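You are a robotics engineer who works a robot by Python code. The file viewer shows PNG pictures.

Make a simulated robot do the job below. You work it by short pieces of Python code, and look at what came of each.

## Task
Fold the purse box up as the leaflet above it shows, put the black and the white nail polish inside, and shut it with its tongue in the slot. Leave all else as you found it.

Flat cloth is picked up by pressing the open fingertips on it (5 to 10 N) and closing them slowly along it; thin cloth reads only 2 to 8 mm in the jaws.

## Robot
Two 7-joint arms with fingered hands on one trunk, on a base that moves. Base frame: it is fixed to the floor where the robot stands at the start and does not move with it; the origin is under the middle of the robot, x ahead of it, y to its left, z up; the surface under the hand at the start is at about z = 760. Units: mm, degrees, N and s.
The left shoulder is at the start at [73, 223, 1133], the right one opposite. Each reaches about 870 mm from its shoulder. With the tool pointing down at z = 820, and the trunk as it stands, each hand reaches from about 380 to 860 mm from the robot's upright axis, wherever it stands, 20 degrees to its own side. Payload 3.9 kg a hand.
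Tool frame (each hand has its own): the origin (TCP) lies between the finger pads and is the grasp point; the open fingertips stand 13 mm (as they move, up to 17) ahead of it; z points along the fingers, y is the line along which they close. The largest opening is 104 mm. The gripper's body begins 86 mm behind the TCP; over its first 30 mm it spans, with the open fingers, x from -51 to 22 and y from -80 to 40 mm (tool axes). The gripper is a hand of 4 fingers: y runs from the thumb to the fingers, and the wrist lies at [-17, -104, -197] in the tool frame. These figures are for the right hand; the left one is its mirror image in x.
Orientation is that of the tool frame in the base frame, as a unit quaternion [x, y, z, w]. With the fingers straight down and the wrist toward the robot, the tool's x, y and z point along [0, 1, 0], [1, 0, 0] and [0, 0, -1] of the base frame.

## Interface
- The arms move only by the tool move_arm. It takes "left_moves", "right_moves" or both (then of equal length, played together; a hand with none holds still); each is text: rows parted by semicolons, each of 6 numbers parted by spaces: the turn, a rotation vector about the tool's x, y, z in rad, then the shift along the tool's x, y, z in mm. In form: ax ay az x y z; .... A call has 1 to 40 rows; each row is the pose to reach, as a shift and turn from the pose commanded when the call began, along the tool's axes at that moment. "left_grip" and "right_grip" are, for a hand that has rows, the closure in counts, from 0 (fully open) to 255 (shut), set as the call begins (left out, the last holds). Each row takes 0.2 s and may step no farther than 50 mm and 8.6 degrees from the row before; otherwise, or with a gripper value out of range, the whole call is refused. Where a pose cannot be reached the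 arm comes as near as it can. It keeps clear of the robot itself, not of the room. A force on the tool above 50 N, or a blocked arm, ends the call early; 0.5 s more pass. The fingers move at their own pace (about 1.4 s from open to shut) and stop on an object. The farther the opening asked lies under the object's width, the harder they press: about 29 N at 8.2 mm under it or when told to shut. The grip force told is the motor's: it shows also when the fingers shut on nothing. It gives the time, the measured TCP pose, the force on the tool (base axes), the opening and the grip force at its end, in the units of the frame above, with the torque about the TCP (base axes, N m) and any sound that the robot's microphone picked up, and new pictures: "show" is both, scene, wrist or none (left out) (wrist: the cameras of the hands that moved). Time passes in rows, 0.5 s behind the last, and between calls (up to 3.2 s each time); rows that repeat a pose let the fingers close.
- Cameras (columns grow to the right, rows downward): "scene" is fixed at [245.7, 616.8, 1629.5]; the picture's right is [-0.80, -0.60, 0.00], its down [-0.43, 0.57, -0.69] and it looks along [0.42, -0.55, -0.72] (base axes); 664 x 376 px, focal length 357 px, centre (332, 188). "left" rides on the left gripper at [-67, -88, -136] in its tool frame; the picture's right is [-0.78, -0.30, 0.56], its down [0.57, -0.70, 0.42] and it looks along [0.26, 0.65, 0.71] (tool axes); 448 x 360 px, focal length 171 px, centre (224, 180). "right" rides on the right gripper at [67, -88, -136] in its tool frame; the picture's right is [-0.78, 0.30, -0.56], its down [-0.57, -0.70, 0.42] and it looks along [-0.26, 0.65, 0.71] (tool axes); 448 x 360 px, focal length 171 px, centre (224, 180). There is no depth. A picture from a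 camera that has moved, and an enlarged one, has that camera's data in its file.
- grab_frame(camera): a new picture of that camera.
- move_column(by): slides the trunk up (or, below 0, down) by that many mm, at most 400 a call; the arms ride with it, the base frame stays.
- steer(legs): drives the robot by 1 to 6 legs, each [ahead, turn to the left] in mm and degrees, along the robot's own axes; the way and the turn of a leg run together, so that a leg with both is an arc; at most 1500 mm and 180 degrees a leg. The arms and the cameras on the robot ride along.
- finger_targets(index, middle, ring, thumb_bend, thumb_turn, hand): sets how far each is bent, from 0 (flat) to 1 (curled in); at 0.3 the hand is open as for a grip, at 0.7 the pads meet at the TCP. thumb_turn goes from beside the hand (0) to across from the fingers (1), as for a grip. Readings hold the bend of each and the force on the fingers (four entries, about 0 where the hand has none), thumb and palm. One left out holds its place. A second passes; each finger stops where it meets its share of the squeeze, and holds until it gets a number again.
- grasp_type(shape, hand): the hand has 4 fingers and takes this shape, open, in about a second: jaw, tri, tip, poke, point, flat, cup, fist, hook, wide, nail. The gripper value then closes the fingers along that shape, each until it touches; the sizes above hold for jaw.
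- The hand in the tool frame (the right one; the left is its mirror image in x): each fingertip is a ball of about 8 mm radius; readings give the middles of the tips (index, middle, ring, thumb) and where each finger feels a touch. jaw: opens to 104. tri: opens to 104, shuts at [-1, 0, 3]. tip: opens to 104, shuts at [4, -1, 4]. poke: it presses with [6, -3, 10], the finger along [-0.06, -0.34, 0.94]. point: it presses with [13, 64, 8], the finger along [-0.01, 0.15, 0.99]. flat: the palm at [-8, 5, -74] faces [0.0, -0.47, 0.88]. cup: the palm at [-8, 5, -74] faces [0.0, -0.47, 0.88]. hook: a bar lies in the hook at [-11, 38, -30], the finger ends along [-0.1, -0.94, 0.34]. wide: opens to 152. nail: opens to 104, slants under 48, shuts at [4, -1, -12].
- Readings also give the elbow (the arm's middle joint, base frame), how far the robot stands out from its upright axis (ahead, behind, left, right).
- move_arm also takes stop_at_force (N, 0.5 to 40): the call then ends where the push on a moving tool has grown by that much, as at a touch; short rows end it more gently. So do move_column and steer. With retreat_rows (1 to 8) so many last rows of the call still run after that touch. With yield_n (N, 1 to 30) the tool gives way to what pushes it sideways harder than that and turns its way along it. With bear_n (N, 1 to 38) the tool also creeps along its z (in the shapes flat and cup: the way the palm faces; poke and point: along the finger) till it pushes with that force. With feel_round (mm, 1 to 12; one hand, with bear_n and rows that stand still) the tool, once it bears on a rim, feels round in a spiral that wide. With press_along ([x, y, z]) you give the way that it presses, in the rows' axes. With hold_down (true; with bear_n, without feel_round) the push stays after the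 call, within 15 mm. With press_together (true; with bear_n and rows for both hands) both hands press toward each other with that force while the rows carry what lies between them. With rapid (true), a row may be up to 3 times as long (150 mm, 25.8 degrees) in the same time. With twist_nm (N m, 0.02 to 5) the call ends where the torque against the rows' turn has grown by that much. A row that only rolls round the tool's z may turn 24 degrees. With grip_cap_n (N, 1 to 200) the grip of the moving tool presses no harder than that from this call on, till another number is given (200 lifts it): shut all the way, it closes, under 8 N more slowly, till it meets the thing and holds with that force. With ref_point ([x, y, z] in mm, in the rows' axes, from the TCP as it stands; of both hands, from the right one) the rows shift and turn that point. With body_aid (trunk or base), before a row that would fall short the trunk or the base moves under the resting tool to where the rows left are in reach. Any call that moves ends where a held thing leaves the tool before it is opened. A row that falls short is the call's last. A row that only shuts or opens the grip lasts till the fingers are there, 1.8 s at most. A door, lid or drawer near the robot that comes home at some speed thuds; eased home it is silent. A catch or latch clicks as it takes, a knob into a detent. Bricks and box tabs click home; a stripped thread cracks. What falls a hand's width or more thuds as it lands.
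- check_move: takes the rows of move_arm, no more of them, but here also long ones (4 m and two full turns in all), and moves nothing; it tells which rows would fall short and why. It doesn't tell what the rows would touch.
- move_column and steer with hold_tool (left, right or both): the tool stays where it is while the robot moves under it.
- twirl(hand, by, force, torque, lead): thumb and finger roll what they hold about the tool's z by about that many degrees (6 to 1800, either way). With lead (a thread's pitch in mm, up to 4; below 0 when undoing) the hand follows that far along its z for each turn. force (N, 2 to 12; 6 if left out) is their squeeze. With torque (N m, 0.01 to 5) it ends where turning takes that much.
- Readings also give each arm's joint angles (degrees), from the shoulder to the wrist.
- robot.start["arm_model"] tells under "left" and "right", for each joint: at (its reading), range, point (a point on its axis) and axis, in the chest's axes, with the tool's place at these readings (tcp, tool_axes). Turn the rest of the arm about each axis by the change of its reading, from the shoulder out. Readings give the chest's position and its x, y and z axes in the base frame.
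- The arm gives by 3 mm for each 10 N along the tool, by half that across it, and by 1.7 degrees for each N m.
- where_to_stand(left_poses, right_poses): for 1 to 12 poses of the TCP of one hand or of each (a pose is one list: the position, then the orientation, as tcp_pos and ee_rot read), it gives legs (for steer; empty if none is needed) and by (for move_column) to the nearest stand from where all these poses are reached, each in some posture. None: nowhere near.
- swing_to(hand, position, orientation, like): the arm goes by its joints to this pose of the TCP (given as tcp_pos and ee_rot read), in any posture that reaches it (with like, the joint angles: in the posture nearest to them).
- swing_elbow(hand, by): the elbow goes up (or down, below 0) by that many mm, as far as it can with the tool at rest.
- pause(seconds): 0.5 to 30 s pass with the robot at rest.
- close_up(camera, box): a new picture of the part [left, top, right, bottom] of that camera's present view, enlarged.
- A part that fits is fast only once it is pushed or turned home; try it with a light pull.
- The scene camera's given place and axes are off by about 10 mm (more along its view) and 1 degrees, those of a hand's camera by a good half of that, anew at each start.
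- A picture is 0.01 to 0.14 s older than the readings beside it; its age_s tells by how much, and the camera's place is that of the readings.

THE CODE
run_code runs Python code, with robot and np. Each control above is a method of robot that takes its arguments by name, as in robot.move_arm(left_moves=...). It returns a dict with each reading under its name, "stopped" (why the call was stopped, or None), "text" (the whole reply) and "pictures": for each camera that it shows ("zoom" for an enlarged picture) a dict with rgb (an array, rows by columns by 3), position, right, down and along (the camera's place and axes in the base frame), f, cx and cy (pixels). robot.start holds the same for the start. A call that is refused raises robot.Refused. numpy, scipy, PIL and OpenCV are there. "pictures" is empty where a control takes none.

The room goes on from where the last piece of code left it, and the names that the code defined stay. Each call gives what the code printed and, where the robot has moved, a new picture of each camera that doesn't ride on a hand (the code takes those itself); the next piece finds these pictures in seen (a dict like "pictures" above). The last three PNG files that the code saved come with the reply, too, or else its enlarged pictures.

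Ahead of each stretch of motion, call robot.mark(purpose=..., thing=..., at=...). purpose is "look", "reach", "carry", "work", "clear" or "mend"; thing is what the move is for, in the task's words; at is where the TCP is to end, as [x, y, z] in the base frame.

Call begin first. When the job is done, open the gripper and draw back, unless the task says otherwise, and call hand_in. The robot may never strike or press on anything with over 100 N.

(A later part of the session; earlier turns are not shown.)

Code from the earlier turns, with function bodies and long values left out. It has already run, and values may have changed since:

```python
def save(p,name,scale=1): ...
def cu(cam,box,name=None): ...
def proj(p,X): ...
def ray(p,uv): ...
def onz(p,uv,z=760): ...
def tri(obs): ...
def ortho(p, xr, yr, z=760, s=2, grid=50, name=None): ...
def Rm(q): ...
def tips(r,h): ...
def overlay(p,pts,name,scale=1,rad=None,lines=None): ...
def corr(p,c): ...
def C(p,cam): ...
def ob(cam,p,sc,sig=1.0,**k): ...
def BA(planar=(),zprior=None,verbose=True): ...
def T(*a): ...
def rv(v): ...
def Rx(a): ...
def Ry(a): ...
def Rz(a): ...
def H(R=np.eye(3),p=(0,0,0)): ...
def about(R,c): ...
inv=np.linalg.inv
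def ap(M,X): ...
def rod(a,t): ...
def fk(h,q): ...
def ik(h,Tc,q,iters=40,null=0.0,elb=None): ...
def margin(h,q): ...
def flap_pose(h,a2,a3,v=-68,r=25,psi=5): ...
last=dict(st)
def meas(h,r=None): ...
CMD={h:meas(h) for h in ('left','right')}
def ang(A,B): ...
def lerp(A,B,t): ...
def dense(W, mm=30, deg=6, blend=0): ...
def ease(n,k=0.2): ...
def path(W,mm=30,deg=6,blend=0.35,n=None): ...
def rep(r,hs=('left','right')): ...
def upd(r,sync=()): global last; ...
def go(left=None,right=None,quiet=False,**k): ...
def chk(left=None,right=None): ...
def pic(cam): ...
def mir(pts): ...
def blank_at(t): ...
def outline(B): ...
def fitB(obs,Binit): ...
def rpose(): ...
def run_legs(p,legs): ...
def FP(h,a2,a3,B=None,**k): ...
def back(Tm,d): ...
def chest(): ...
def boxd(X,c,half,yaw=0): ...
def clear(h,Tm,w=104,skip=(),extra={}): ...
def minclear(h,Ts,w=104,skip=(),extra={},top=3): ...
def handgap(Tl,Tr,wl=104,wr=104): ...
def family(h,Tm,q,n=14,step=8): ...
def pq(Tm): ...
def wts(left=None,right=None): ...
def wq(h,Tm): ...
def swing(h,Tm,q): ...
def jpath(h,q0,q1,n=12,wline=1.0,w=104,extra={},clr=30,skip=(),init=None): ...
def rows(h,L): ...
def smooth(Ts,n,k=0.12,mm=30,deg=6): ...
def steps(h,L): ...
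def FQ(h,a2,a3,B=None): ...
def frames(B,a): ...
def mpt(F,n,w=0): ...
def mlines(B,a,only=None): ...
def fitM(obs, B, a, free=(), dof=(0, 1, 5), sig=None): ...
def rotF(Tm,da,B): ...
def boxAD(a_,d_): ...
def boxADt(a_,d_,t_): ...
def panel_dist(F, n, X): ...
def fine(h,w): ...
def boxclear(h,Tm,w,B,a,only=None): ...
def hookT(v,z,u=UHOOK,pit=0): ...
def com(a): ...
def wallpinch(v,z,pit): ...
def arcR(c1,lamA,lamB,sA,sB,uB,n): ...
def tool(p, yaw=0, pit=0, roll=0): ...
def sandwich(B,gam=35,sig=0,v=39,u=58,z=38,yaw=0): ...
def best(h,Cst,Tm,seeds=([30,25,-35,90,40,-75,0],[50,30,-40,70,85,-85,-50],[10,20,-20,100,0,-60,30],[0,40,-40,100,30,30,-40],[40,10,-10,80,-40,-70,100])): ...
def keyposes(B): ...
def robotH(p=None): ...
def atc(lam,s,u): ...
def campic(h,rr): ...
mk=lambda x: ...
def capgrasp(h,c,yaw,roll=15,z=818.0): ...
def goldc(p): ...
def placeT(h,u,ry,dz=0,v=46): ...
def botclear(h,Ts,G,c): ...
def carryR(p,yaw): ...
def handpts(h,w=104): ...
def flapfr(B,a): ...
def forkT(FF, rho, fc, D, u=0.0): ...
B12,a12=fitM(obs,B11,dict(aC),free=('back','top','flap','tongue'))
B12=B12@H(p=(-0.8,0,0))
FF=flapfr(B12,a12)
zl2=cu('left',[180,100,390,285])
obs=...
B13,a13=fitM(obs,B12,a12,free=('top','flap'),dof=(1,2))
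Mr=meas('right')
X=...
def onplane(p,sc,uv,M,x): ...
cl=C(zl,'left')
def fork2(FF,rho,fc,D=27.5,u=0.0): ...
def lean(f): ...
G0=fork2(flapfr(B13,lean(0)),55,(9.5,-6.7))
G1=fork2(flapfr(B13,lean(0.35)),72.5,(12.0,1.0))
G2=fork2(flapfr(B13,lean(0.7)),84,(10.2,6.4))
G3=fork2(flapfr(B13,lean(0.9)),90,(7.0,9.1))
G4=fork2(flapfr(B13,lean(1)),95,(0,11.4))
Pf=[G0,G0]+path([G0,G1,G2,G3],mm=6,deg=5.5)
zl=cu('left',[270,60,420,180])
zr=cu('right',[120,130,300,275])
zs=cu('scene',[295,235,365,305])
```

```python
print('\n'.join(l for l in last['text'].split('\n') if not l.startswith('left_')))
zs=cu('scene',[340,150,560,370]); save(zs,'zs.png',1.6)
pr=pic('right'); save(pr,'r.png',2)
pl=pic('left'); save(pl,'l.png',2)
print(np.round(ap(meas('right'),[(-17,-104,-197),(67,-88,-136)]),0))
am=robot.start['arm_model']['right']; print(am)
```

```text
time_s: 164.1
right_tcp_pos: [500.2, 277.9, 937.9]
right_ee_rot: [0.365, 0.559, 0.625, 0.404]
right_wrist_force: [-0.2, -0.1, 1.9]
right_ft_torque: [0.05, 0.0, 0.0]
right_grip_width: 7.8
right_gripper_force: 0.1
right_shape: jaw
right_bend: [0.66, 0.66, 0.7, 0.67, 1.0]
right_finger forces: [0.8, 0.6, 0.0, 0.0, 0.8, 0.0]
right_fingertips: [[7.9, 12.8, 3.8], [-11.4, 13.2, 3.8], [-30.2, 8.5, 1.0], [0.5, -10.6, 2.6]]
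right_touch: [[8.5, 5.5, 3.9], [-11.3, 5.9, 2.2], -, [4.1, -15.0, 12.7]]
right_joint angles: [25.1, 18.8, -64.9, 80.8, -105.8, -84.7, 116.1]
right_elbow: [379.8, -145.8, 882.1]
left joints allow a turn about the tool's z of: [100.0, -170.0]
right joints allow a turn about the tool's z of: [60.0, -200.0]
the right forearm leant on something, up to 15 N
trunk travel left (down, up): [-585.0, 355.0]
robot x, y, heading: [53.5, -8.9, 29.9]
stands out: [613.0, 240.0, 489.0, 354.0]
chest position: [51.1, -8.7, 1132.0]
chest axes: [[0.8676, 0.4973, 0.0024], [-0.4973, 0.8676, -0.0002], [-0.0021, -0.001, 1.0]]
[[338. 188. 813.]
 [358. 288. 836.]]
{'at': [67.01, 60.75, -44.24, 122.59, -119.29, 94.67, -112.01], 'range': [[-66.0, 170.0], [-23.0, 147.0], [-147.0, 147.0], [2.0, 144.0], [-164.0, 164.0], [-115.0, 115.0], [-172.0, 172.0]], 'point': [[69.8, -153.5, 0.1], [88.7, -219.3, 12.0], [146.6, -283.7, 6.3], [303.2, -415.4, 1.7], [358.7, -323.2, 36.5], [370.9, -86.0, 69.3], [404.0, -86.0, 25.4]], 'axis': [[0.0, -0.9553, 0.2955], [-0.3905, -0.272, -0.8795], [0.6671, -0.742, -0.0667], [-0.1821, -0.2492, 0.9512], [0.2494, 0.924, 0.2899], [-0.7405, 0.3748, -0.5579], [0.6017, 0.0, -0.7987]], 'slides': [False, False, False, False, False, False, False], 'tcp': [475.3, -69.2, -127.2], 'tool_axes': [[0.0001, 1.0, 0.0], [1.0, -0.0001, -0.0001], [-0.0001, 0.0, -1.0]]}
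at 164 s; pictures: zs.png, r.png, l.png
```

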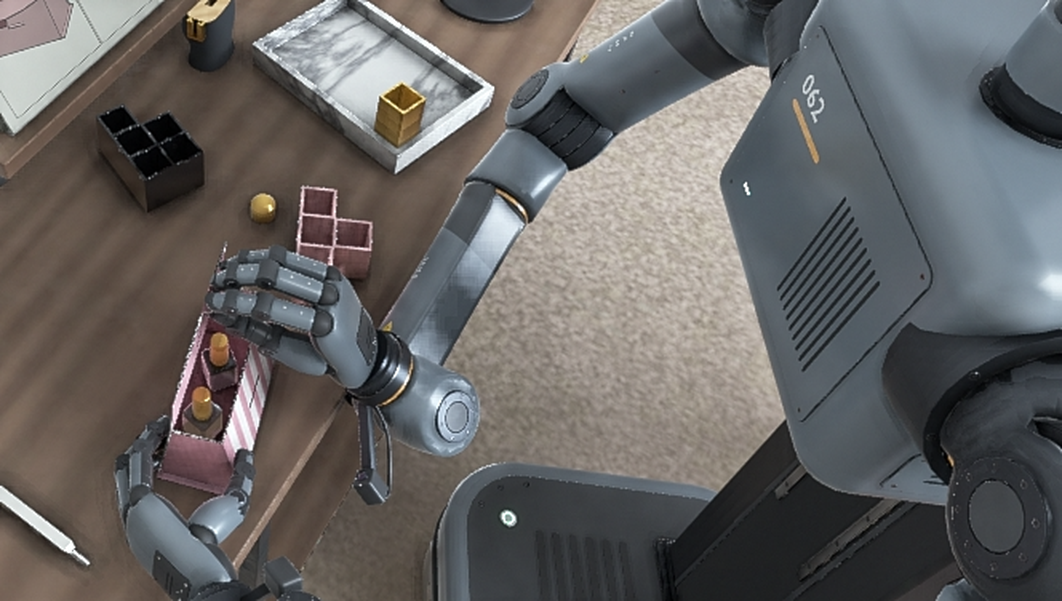

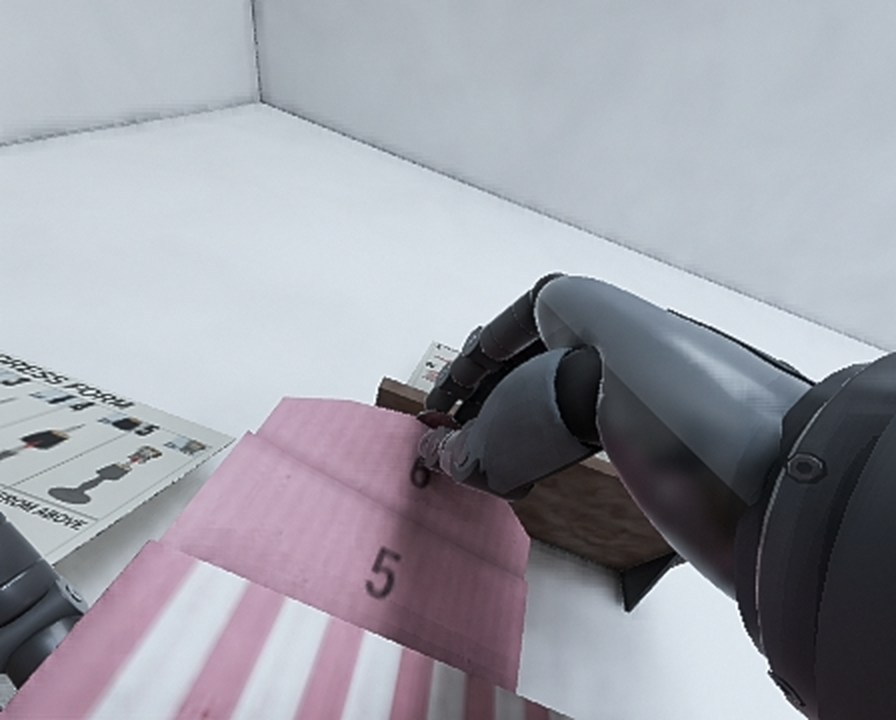

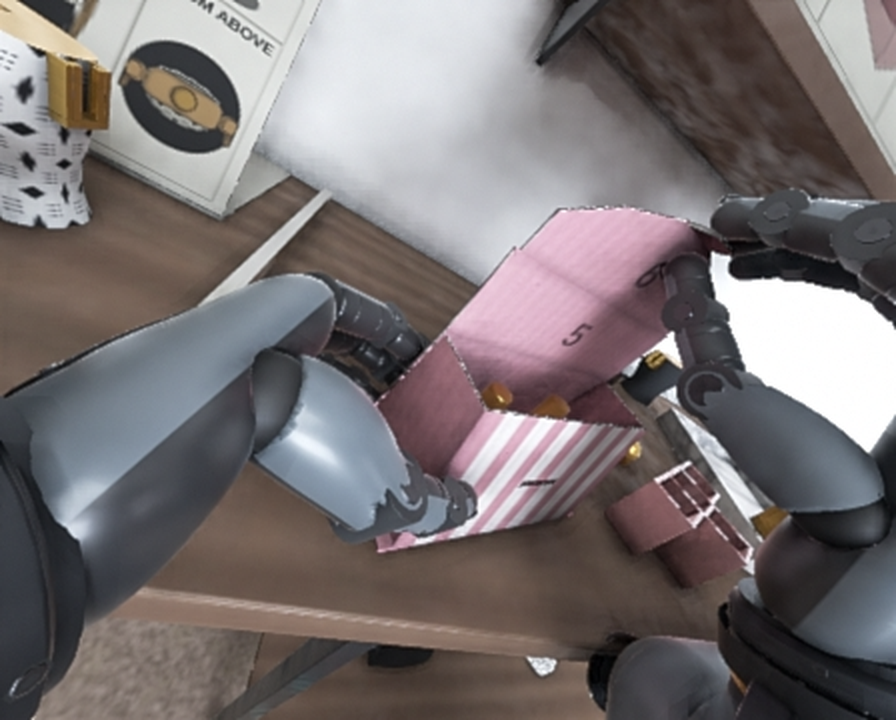

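```python
obs=[(C(zl,'left'),2,dict(tgL=(546,353),tgR=(577,408),tgLb=(445,311),tgRb=(512,399),p6L=(58,273),p6L2=(262,265))),
     (C(zr,'right'),2,dict(p5L=(21,425),p6L=(109,340),p6R=(722,693),tgL=(492,373),tgLb=(438,390),p6L2=(270,347)))]
Bq,aq=fitM(obs,B13,dict(a12,tongue=80),free=('top','flap','tongue'),dof=(1,2))
Fq=flapfr(Bq,aq); Mr=meas('right')
print(np.round(ap(inv(Fq)@Mr,[(7.9,12.8,5.8),(-11.4,13.2,5.8),(0.5,-9,6)]),1),np.round(ap(inv(Fq)@Mr,[t for t in last['right_touch'] if t]),1))
print('rho',np.degrees(np.arctan2(-(inv(Fq)@Mr)[2,2],-(inv(Fq)@Mr)[0,2])))
```

```text
pose [471.3 262.5 762.3] rpy [ 0.   0.  23.5] {'L': 90.0, 'R': 90.0, 'front': 100.0, 'back': 101.9, 'top': -1.9, 'flap': -4.1, 'tongue': 75.3} res [ 0.5  0.1  1.3  0.1  1.5 -0.4  1.  -1.4  2.1  1.7  2.2  0.5 -0.6  0.3 -0.2  0.5 -2.4  1.6 -2.5  1.2 -2.   1.  -0.4  0.7]
[[  9.1  10.5   8. ]
 [  9.4  -8.8   7.8]
 [-12.8   3.2   7.6]] [[  1.8  11.1   9.8]
 [  2.   -8.7  11.4]
 [-18.7   6.9   0.9]]
rho 90.33195415614472
at 164 s; pictures: none, as the robot has not moved
```

```python
q=np.array(last['right_joint angles']); Ch=chest()
Tq,pts,axs=fk('right',q); PW=ap(Ch,pts); AX=axs@Ch[:3,:3].T
print(np.round(PW,0)); print(np.round(AX[4:],2)); print(np.round((Ch@Tq)[:3,3],1))
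def edged(X):
    dx=np.maximum(0,(425.5-0.05*X[...,1])-X[...,0]); dz=np.maximum(0,X[...,2]-760.1); return np.hypot(dx,dz)
def axis_closest(p1,a1,p2,a2):
    A=np.array([a1,-a2]).T; s=np.linalg.lstsq(A,p2-p1,rcond=None)[0]; return p1+s[0]*a1,p2+s[1]*a2
def farm(q,Ch):
    Tq,pts,axs=fk('right',q); PW=ap(Ch,pts); AX=axs@Ch[:3,:3].T
    c5,c6=axis_closest(PW[4],AX[4],PW[5],AX[5]); return PW,AX,c5,c6
PW,AX,c5,c6=farm(q,Ch); print('c',np.round(c5),np.round(c6),edged(c6),edged(PW[5]))
overlay(C(zs,'scene'),list(PW[3:])+[c6],'zs.png',1.6,rad=40)
overlay(C(pl,'left'),[PW[5],c6],'l.png',2,rad=40)
off=inv(Ch@Tq)@meas('right')
def fclear(Tt,q0=None):
    qq,err,_=ik('right',inv(chest())@Tt@inv(off),q if q0 is None else q0); PW,AX,c5,c6=farm(qq,chest())
    return round(float(edged(c6)),1),round(float(edged(PW[5])),1),np.round(qq).astype(int).tolist(),round(err,1)
for n,K in zip('m1234',[meas('right'),G1,G2,G3,G4]): print(n,fclear(K))
```

```text
[[ 188. -107. 1132.]
 [ 230. -163. 1134.]
 [ 275. -166. 1060.]
 [ 376. -146.  883.]
 [ 389.  -46.  831.]
 [ 337.  187.  813.]
 [ 374.  203.  851.]]
[[-0.   1.  -0.2]
 [-0.7  0.1  0.7]
 [ 0.7  0.3  0.7]]
[499.  276.4 938.2]
c [383. 178. 773.] [383. 178. 773.] 36.28753954647327 95.22152327658787
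m (36.3, 95.2, [25, 19, -65, 81, -106, -85, 116], np.float64(0.0))
1 (77.1, 136.3, [21, 20, -63, 90, -98, -78, 107], np.float64(0.0))
2 (47.4, 106.9, [24, 19, -64, 84, -103, -82, 113], np.float64(0.0))
3 (31.8, 90.7, [25, 19, -65, 80, -106, -85, 116], np.float64(0.0))
4 (18.3, 73.1, [26, 18, -65, 75, -108, -88, 120], np.float64(0.0))
at 164 s; pictures: zs.png, l.png
```

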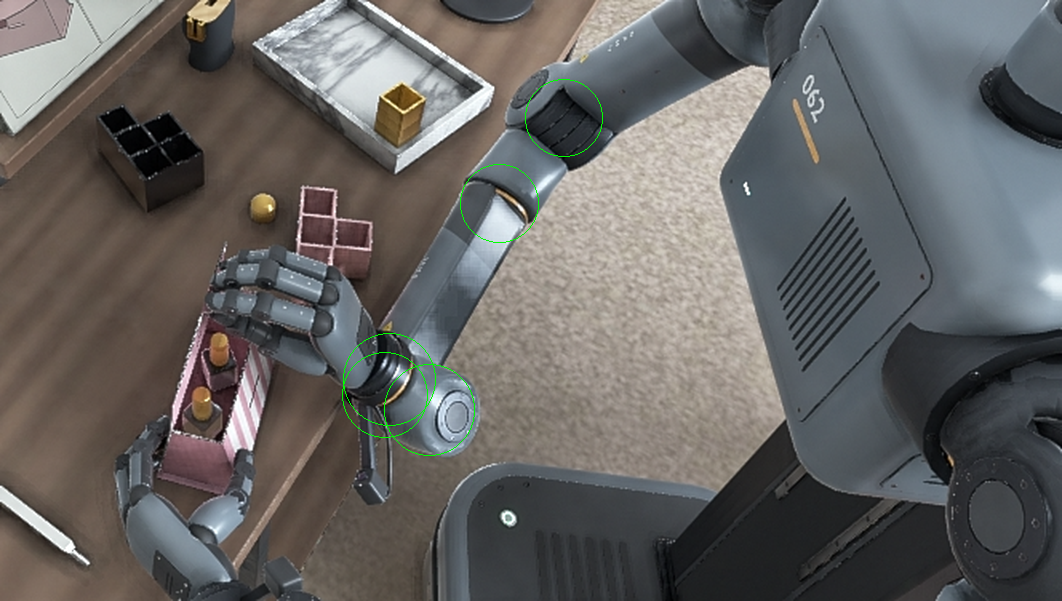

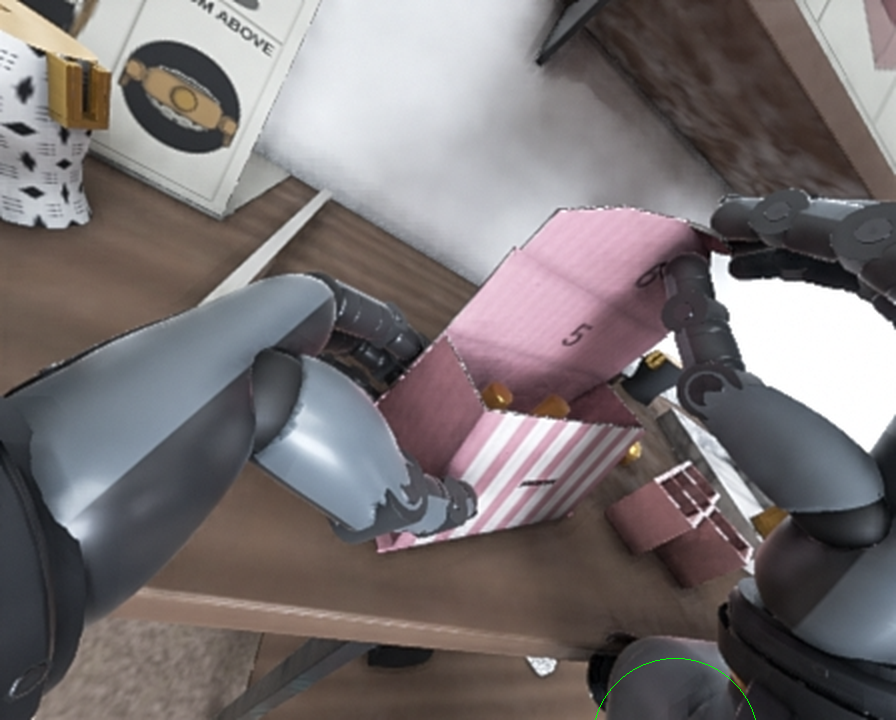

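```python
J1=fork2(flapfr(Bq,dict(aq,top=-4.5,flap=-5)),89,(8.3,8.6),D=26)
J2=fork2(flapfr(Bq,dict(aq,top=-8,flap=-6)),91,(2.8,9.5),D=26)
Pj=[J1,lerp(J1,J2,0.6),J2]
for K in Pj: print(np.round(ap(inv(Bq),[K[:3,3]]),1),fclear(K))
print(np.round(ap(inv(Bq),[meas('right')[:3,3]]),1))
assert min(fclear(K)[0] for K in Pj)>42
robot.mark(purpose='work',thing='purse box tongue, folded in (step 5)',at=[float(x) for x in J2[:3,3]])
r=go(right=Pj)
print(last.get('right_touch'),last['right_fingertips'],last['right_elbow'])
zl=cu('left',[270,60,420,180]); save(zl,'zl.png',2)
zr=cu('right',[120,130,300,275]); save(zr,'zr.png',2)
zs=cu('scene',[295,235,365,305]); save(zs,'zs.png',1.5)
```

```text
[[ 36.4   1.5 176.1]] (50.2, 109.8, [24, 19, -64, 84, -102, -82, 113], np.float64(0.0))
[[ 39.7   1.5 173.6]] (51.5, 111.1, [23, 19, -64, 85, -101, -81, 112], np.float64(0.0))
[[ 42.    1.5 171.9]] (52.4, 111.9, [23, 19, -63, 85, -100, -80, 112], np.float64(0.0))
[[ 32.7   2.6 175.6]]
t 165.4 stopped: stopped in row 3 (right hand): the held thing left the tool; the commanded pose is now the measured one {}
  right pos [506.7 280.7 935.8] dcmd [-2.5  0.1  1.6] dang 0.4 F [-1.1, 0.0, 1.2] T [-0.04, 0.02, 0.03] w 11.6 gf 0.0 ff [0.7, 0.7, 0.0, 0.0, 1.4, 0.1] q [23, 19, -64, 86, -101, -80, 112]
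  | right joints allow a turn about the tool's z of: [60.0, -260.0] | the right forearm leant on something, up to 14 N | stopped in row 3 (right hand): the held thing left the tool; the commanded pose is now the measured one
[[7.8, 8.3, 3.8], [-11.7, 8.3, 3.8], None, [4.4, -17.6, 13.3]] [[8.3, 14.6, 4.3], [-10.5, 14.3, 3.0], [-30.4, 14.0, 0.7], [0.2, -14.3, 2.6]] [372.8, -152.7, 881.1]
at 166 s; pictures: scene, zl.png, zr.png, zs.png
```

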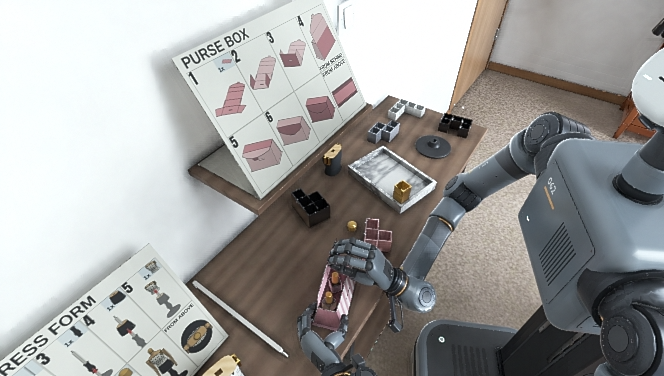

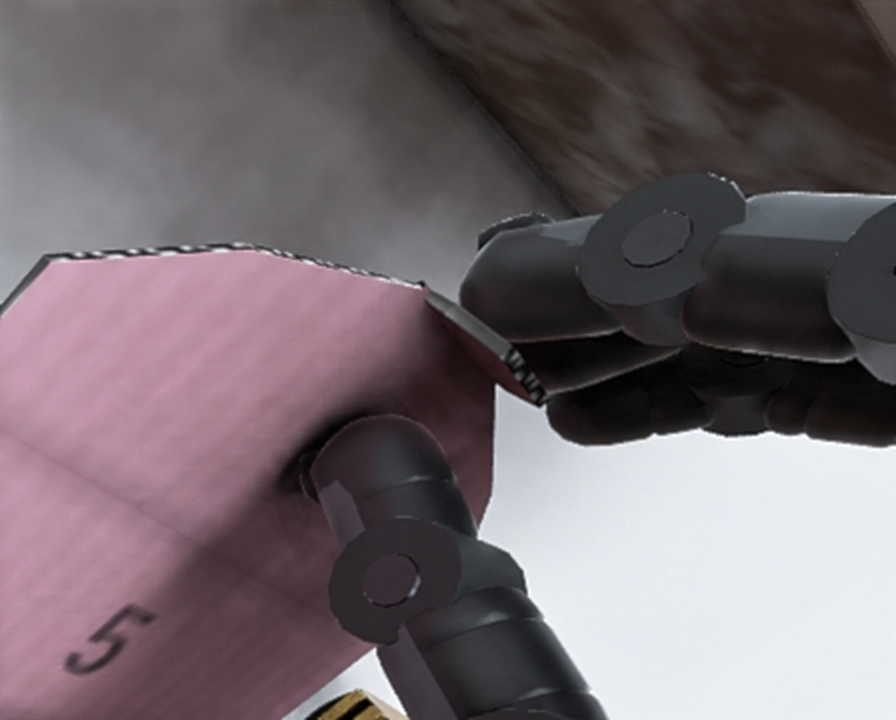

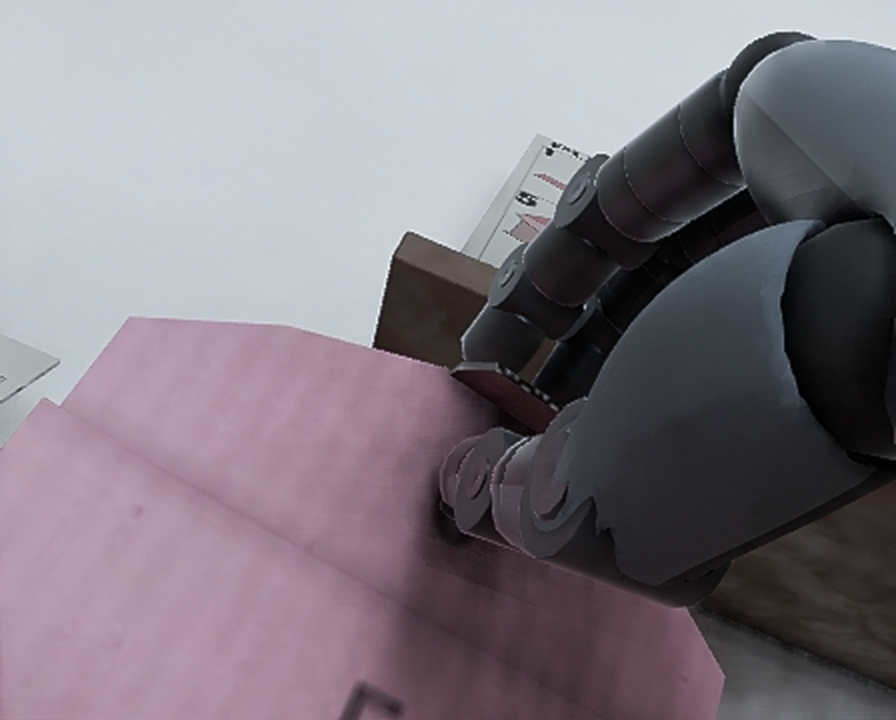

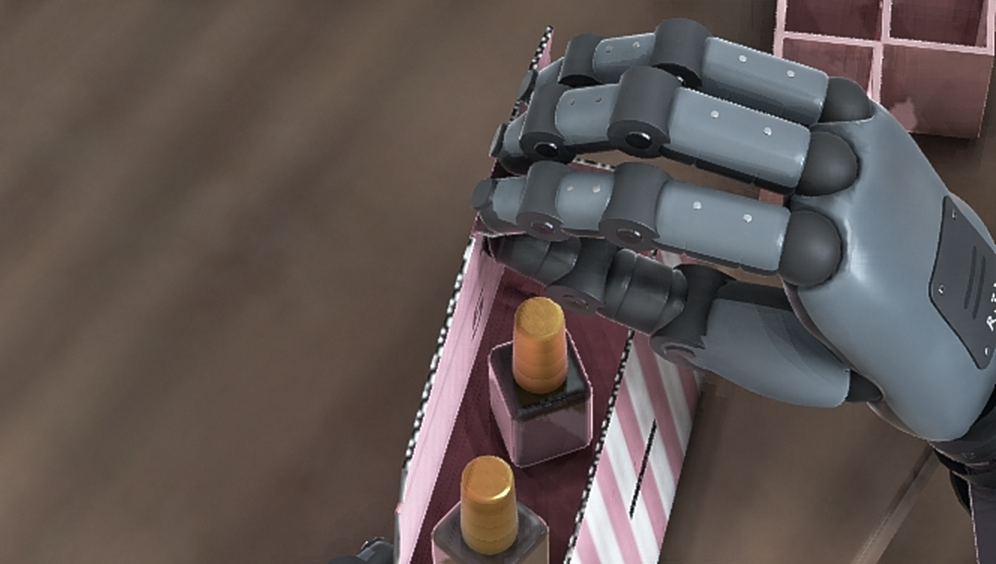

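```python
obs=[(C(zl,'left'),2,dict(tgL=(508,357),tgR=(538,407),tgLb=(424,291),tgRb=(495,383),p6L=(52,262),p6L2=(248,250))),
     (C(zr,'right'),2,dict(p5L=(45,398),p6L=(129,317),p6R=(725,677),tgL=(497,371),tgLb=(451,374),p6L2=(286,325)))]
Bq,aq=fitM(obs,B13,dict(aq),free=('top','flap','tongue'),dof=(1,2))
for o in obs: fitM([o],Bq,aq,free=('top','flap','tongue'),dof=(1,2))
def forkstate(Bq,aq):
    Fq=flapfr(Bq,aq); Mr=meas('right'); t=np.array(last['right_fingertips'])+np.array([[0,0,2],[0,0,2],[0,0,2],[0,1.5,3]])
    print(np.round(ap(inv(Fq)@Mr,t),1)); 
    if last.get('right_touch'): print('touch',np.round(ap(inv(Fq)@Mr,[t for t in last['right_touch'] if t]),1))
    print('rho',np.degrees(np.arctan2(-(inv(Fq)@Mr)[2,2],-(inv(Fq)@Mr)[0,2])))
forkstate(Bq,aq)
q=np.array(last['right_joint angles']); print(edged(farm(q,chest())[3]))
pl=pic('left'); save(pl,'l.png',2)
```

```text
pose [471.8 261.2 762.2] rpy [ 0.   0.  23.5] {'L': 90.0, 'R': 90.0, 'front': 100.0, 'back': 101.9, 'top': -8.0, 'flap': -1.3, 'tongue': 91.9} res [-0.3 -0.4  1.   0.   1.3  0.2  0.3 -1.3  1.8  1.6  1.8  0.7 -0.4  0.5  0.2  0.6 -2.4  0.4 -1.6  0.5 -1.7  0.  -0.1  0.8]
pose [471.8 261.3 762.3] rpy [ 0.   0.  23.5] {'L': 90.0, 'R': 90.0, 'front': 100.0, 'back': 101.9, 'top': -15.6, 'flap': 14.0, 'tongue': 82.6} res [-0.7 -0.3  0.6  0.2  0.6  0.6 -0.4 -0.9 -0.5  0.1  0.3  0.3]
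pose [471.8 261.3 762. ] rpy [ 0.   0.  23.5] {'L': 90.0, 'R': 90.0, 'front': 100.0, 'back': 101.9, 'top': -4.2, 'flap': -5.5, 'tongue': 91.8} res [-0.3 -0.   0.5 -0.2 -0.3  0.8 -0.2 -0.1 -0.4 -0.6  0.7  0.1]
[[  6.8  12.3   7.2]
 [  6.6  -6.5   8.4]
 [  6.4 -26.4  10.6]
 [-20.5   4.2   9.5]]
touch [[  0.7  11.8  10.1]
 [  0.7  -7.7   9.9]
 [-25.7   8.5   2.1]]
rho 86.59181788220263
53.60172961461639
at 166 s; pictures: l.png
```

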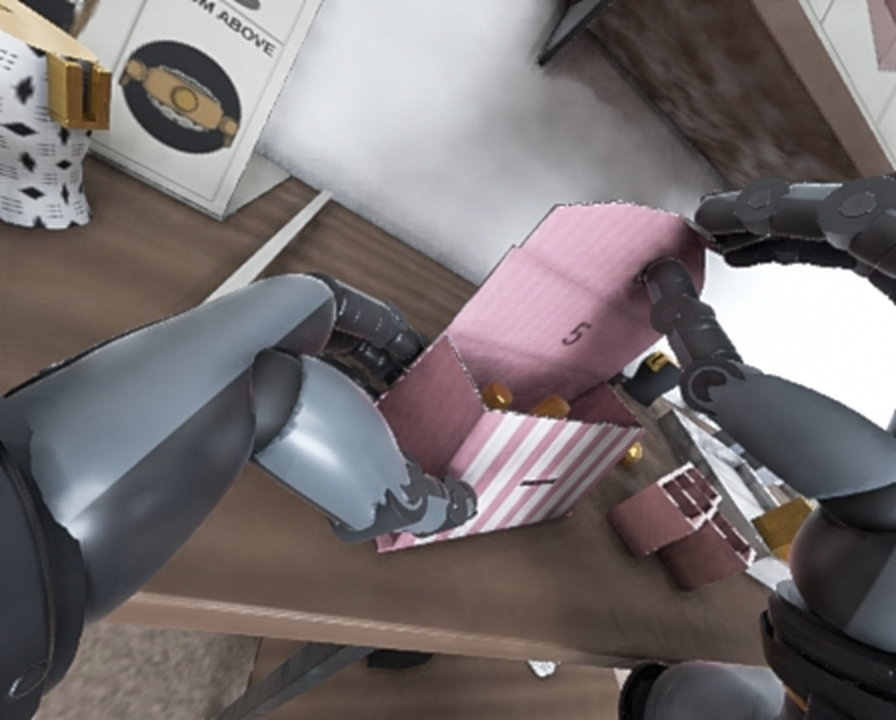

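```python
es=flapfr(Bq,aq)[:3,0]
J3=CMD['right'].copy(); J3[:3,3]-=5.5*es
print(fclear(J3))
r=go(right=[lerp(CMD['right'],J3,0.6),J3])
print(last.get('right_touch'),last['right_fingertips'],last['right_elbow'])
zl=cu('left',[270,60,420,180]); save(zl,'zl.png',2)
zr=cu('right',[120,130,300,275]); save(zr,'zr.png',2)
zl3=cu('left',[335,95,385,135]); save(zl3,'zl3.png',2)
```

```text
(51.2, 110.0, [23, 19, -64, 85, -101, -81, 112], np.float64(0.0))
t 166.5 stopped: None {}
  right pos [507.9 279.8 932.4] dcmd [ 1.  -1.   2.1] dang 0.0 F [-0.6, 1.0, 3.3] T [-0.04, -0.07, 0.01] w 12.8 gf 0.0 ff [1.4, 2.3, 0.0, 0.0, 0.1, 0.1] q [23, 19, -64, 85, -101, -80, 112]
  | right joints allow a turn about the tool's z of: [60.0, -260.0]
[[8.2, 8.6, 7.0], [-11.1, 8.7, 7.5], None, None] [[7.6, 14.8, 4.4], [-10.5, 14.3, 3.0], [-30.4, 14.0, 0.7], [-0.2, -15.5, 1.7]] [372.8, -152.7, 881.1]
at 167 s; pictures: scene, zl.png, zr.png, zl3.png
```

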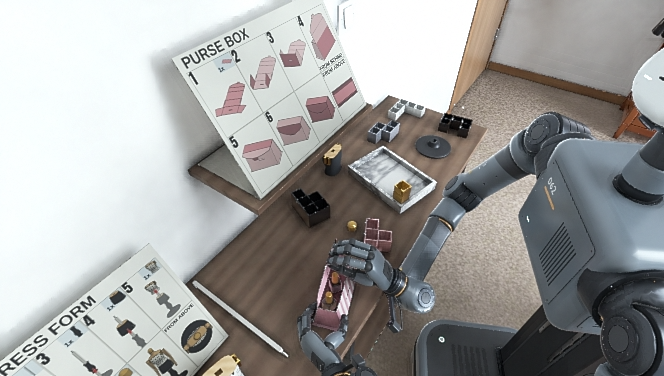

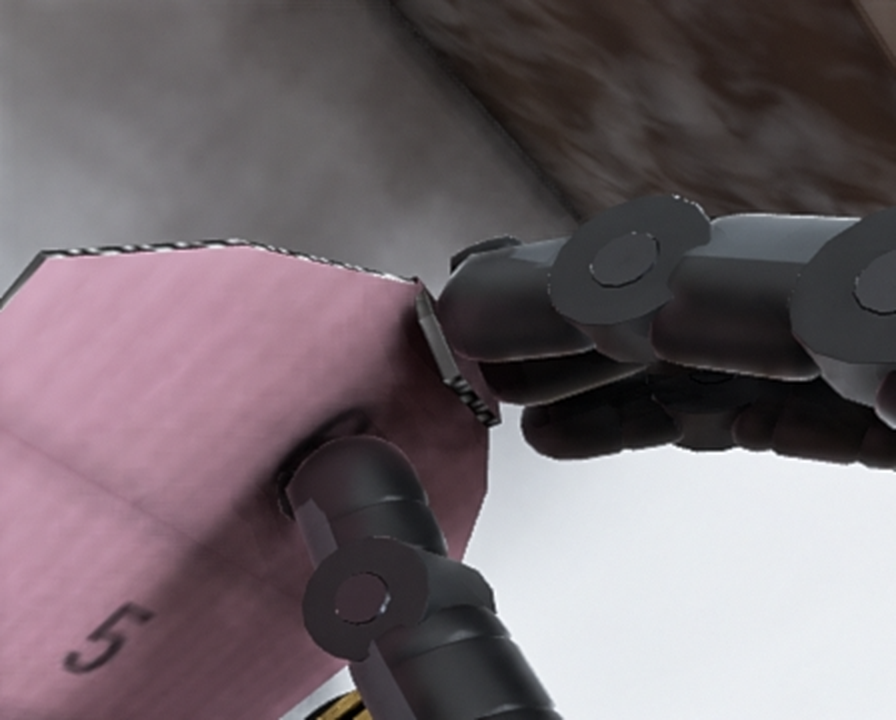

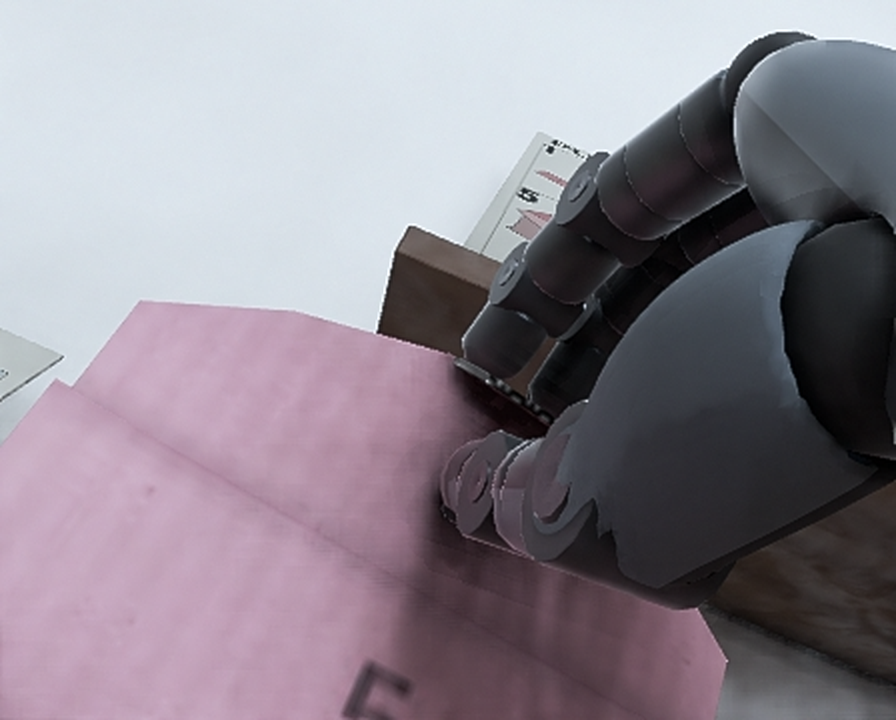

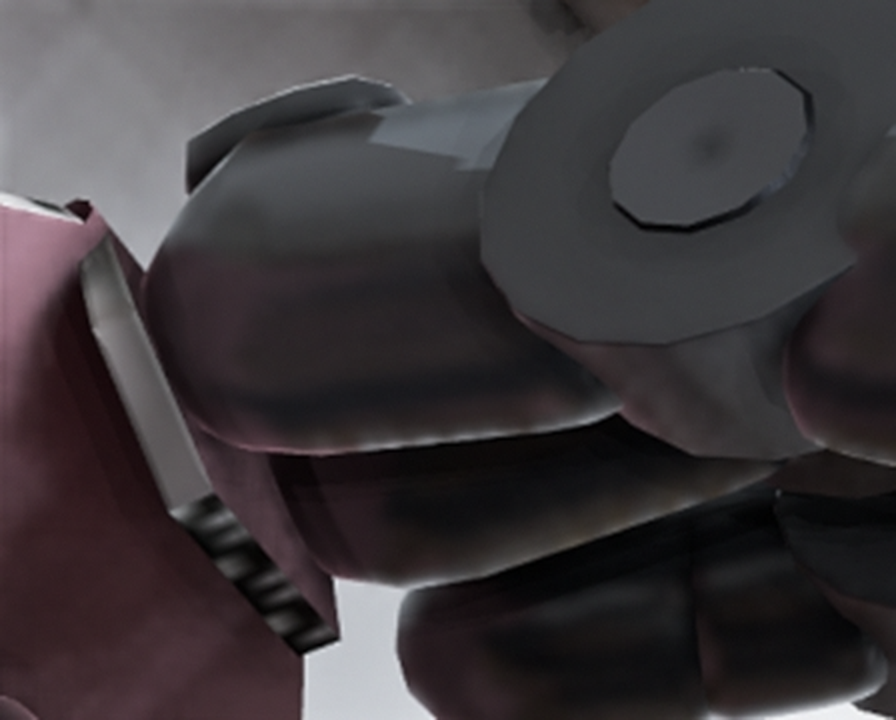

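```python
obs=[(C(zl,'left'),2,dict(p6L=(46,255),p6L2=(244,243),p6R2=(487,490))),
     (C(zl3,'left'),2,dict(tgL=(191,502),tgR=(321,646),tgLb=(88,225))),
     (C(zr,'right'),2,dict(p5L=(55,380),p6L=(140,300),p6R=(728,661),tgL=(488,378),tgLb=(455,360),p6L2=(296,311)))]
Bq,aq=fitM(obs,B13,dict(aq,tongue=120),free=('top','flap','tongue'),dof=(1,2))
forkstate(Bq,aq)
Fq=flapfr(Bq,aq); c3=C(zl3,'left')
def onu(p,sc,uv,F,u):
    d=p['along']+p['right']*(uv[0]/sc-p['cx'])/p['f']+p['down']*(uv[1]/sc-p['cy'])/p['f']
    o=ap(inv(F),[p['position']])[0]; d=F[:3,:3].T@d; return o+d*(u-o[1])/d[1]
for n,uv,u in [('base in',(81,266),15.5),('base out',(111,235),15.5),('sh in',(97,332),15.5),('sh out',(133,308),15.5),('tipL in',(170,514),10.5),('tipL out',(212,490),10.5),('tipR in',(303,654),-10.5),('tipR out',(340,638),-10.5),('flap in',(83,223),16),('flap out',(66,205),16)]:
    print(n,np.round(onu(c3,2,uv,Fq,u),1))
```

```text
pose [471.5 261.9 761.6] rpy [ 0.   0.  23.5] {'L': 90.0, 'R': 90.0, 'front': 100.0, 'back': 101.9, 'top': -9.5, 'flap': 0.4, 'tongue': 117.4} res [ 1.   1.9  0.8  1.  -0.6 -0.2  0.1 -0.3 -0.  -0.   0.6  0.5  0.9 -0.1  0.8  0.3 -2.7 -0.8 -0.8 -0.1 -1.  -0.6  0.   0.1]
[[  4.2   9.6   7.5]
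 [  3.7  -8.6   8.8]
 [  3.6 -28.5  11. ]
 [-24.5   1.7  11. ]]
touch [[-2.1 10.2  7.3]
 [-2.  -9.1  6.7]]
rho 86.36151338536435
base in [-1.4 15.5  0.2]
base out [ 0.3 15.5  0.1]
sh in [-3.1 15.5  3.5]
sh out [-1.5 15.5  3.9]
tipL in [-6.7 10.5 10.6]
tipL out [-4.9 10.5 11.1]
tipR in [ -6.3 -10.5  10.4]
tipR out [ -4.8 -10.5  11. ]
flap in [-0.  16.  -1.1]
flap out [ 0.2 16.  -2.5]
at 167 s; pictures: none, as the robot has not moved
```

```python
J4=CMD['right'].copy(); J4[:3,3]-=1.6*es
r=go(right=[J4])
print(last.get('right_touch'))
zl3=cu('left',[335,95,385,135]); save(zl3,'zl3.png',2)
zl=cu('left',[270,60,420,180]); save(zl,'zl.png',2)
```

```text
t 167.2 stopped: None {}
  right pos [506.1 281.  930.5] dcmd [-0.9  0.2  1.8] dang 0.1 F [-0.3, -1.3, 5.5] T [-0.04, -0.04, -0.03] w 11.1 gf 0.0 ff [2.0, 3.2, 0.0, 0.1, 0.1, 0.0] q [23, 19, -64, 84, -101, -80, 113]
  | right joints allow a turn about the tool's z of: [60.0, -260.0]
[[7.7, 9.8, 8.7], [-11.3, 10.8, 10.3], None, None]
at 167 s; pictures: scene, zl3.png, zl.png
```

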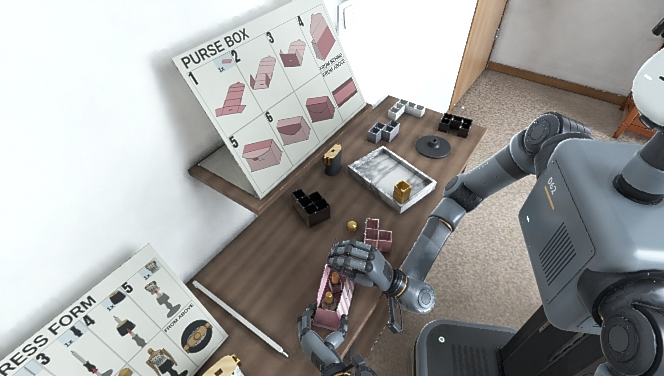

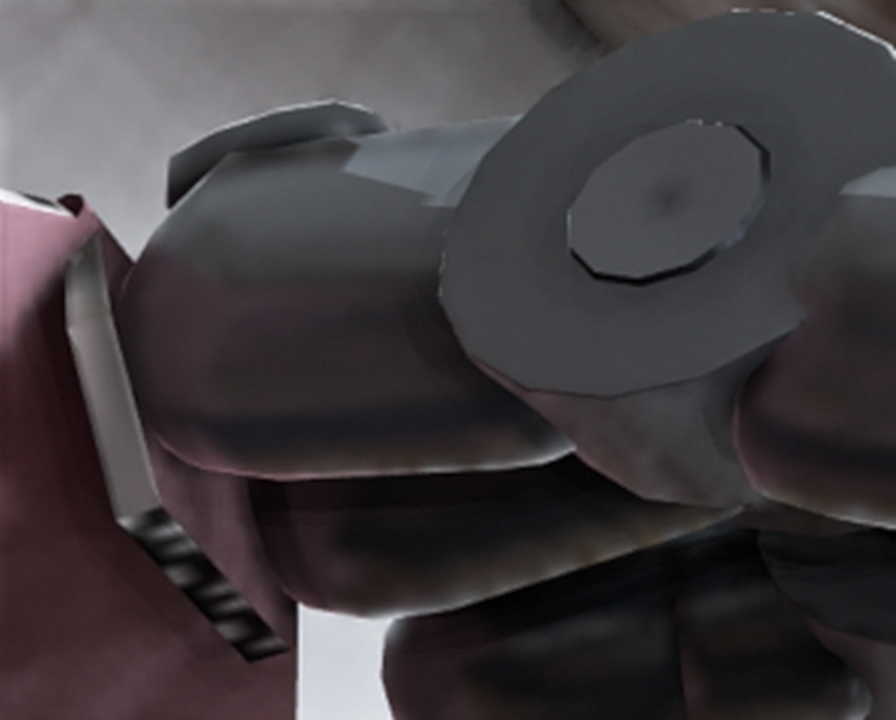

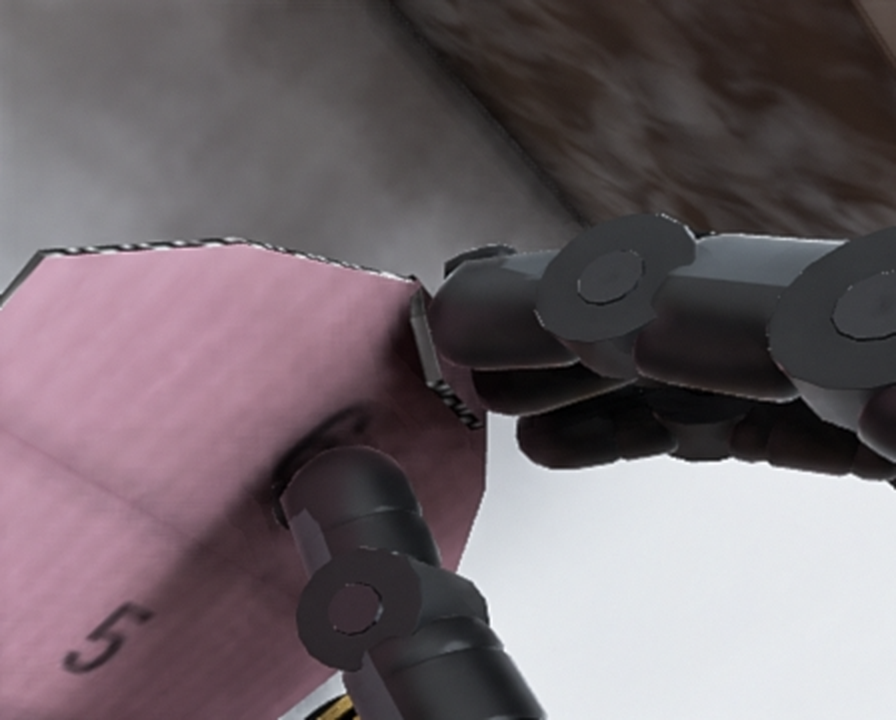

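```python
c3=C(zl3,'left')
for n,uv,u in [('base',(83,250),15.5),('tipL',(140,512),10.5),('tipR',(269,655),-10.5)]: print(n,np.round(onu(c3,2,uv,Fq,u),1))
Ra=CMD['right'].copy(); Ra[:3,3]+=5*es
Rb=fork2(flapfr(Bq,dict(aq,top=0,flap=4)),80,(16,13),D=42)
Pr=path([CMD['right'],Ra,Rb],mm=9,deg=6)
for K in Pr: print(np.round(ap(inv(Bq),[K[:3,3]]),1),fclear(K)[0])
robot.mark(purpose='clear',thing='purse box tongue',at=[float(x) for x in Rb[:3,3]])
r=go(right=Pr,right_grip=190)
print(last.get('right_touch'))
zl=cu('left',[270,70,420,190]); save(zl,'zl.png',2)
zr=cu('right',[120,130,300,275]); save(zr,'zr.png',2)
zs=cu('scene',[305,245,355,295]); save(zs,'zs.png',1.5)
```

```text
base [-0.7 15.5 -0.3]
tipL [-7.3 10.5  9.5]
tipR [ -7.1 -10.5   9.2]
[[ 38.2   3.1 171.3]] 52.3
[[ 29.6   2.5 170.9]] 51.2
[[ 20.9   1.9 169.9]] 50.9
[[ 15.7   1.5 169.3]] 51.1
t 168.5 stopped: None {}
  right pos [486.5 270.1 929.2] dcmd [ 1.1  0.5 -1.7] dang 0.1 F [-0.7, 0.1, -0.4] T [-0.02, 0.01, 0.0] w 25.8 gf 0.1 ff [0.1, 0.1, 0.0, 0.0, 0.1, 0.0] q [23, 19, -66, 82, -107, -86, 115]
  | right joints allow a turn about the tool's z of: [60.0, -260.0]
None
at 169 s; pictures: scene, zl.png, zr.png, zs.png
```

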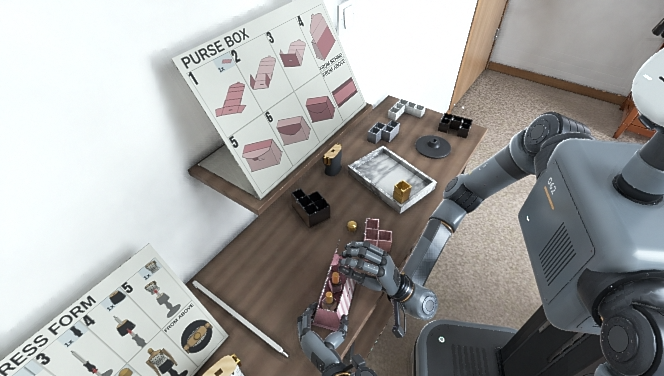

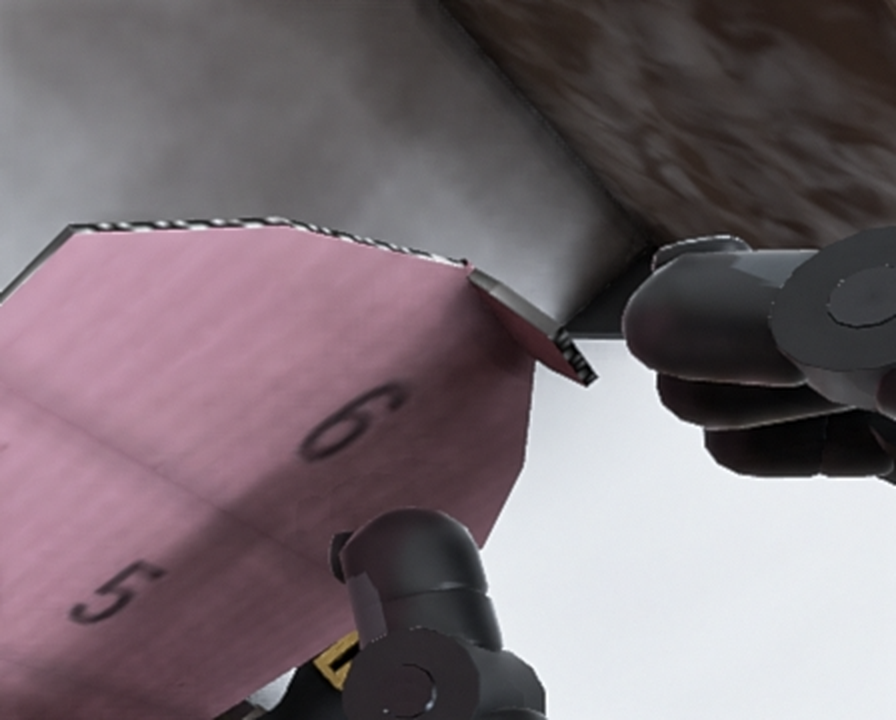

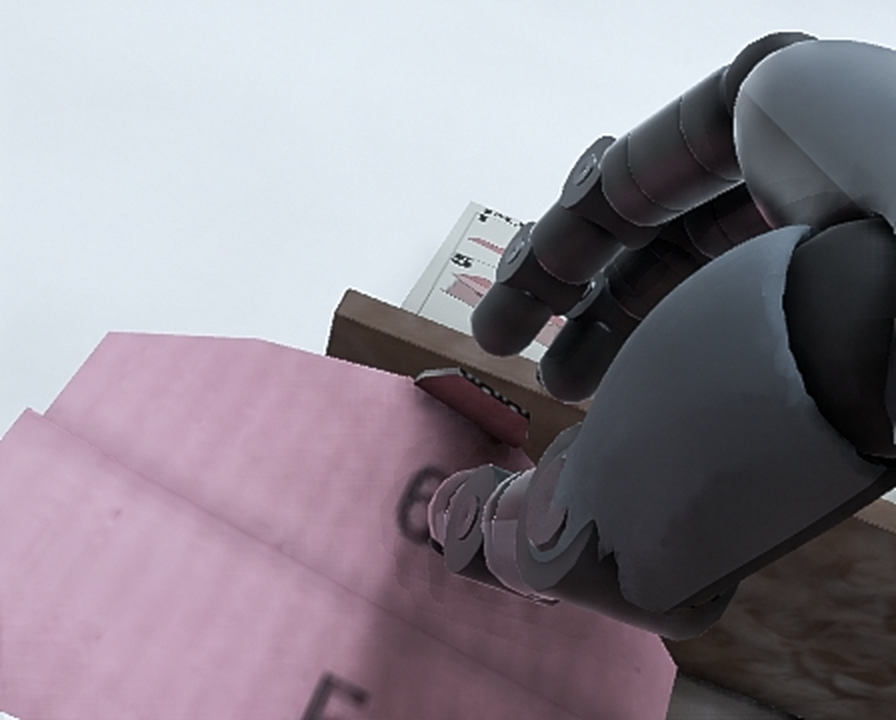

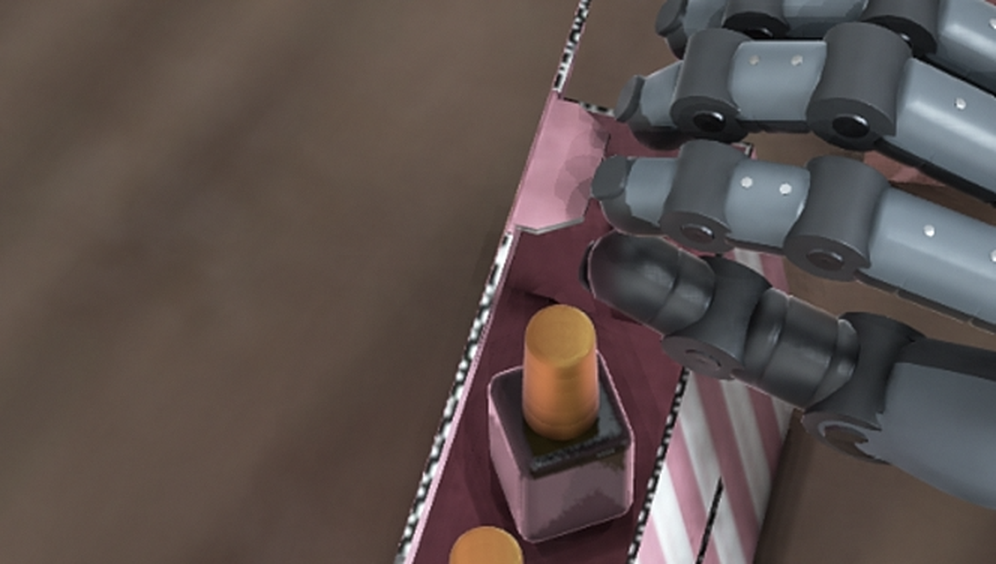

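```python
zl3=cu('left',[335,102,385,142]); save(zl3,'zl3.png',2)
zr3=cu('right',[192,190,242,230]); save(zr3,'zr3.png',2)
zl2=cu('left',[205,95,375,231]); save(zl2,'zl2.png',2.4)
```

```text
at 169 s; pictures: zl3.png, zr3.png, zl2.png
```

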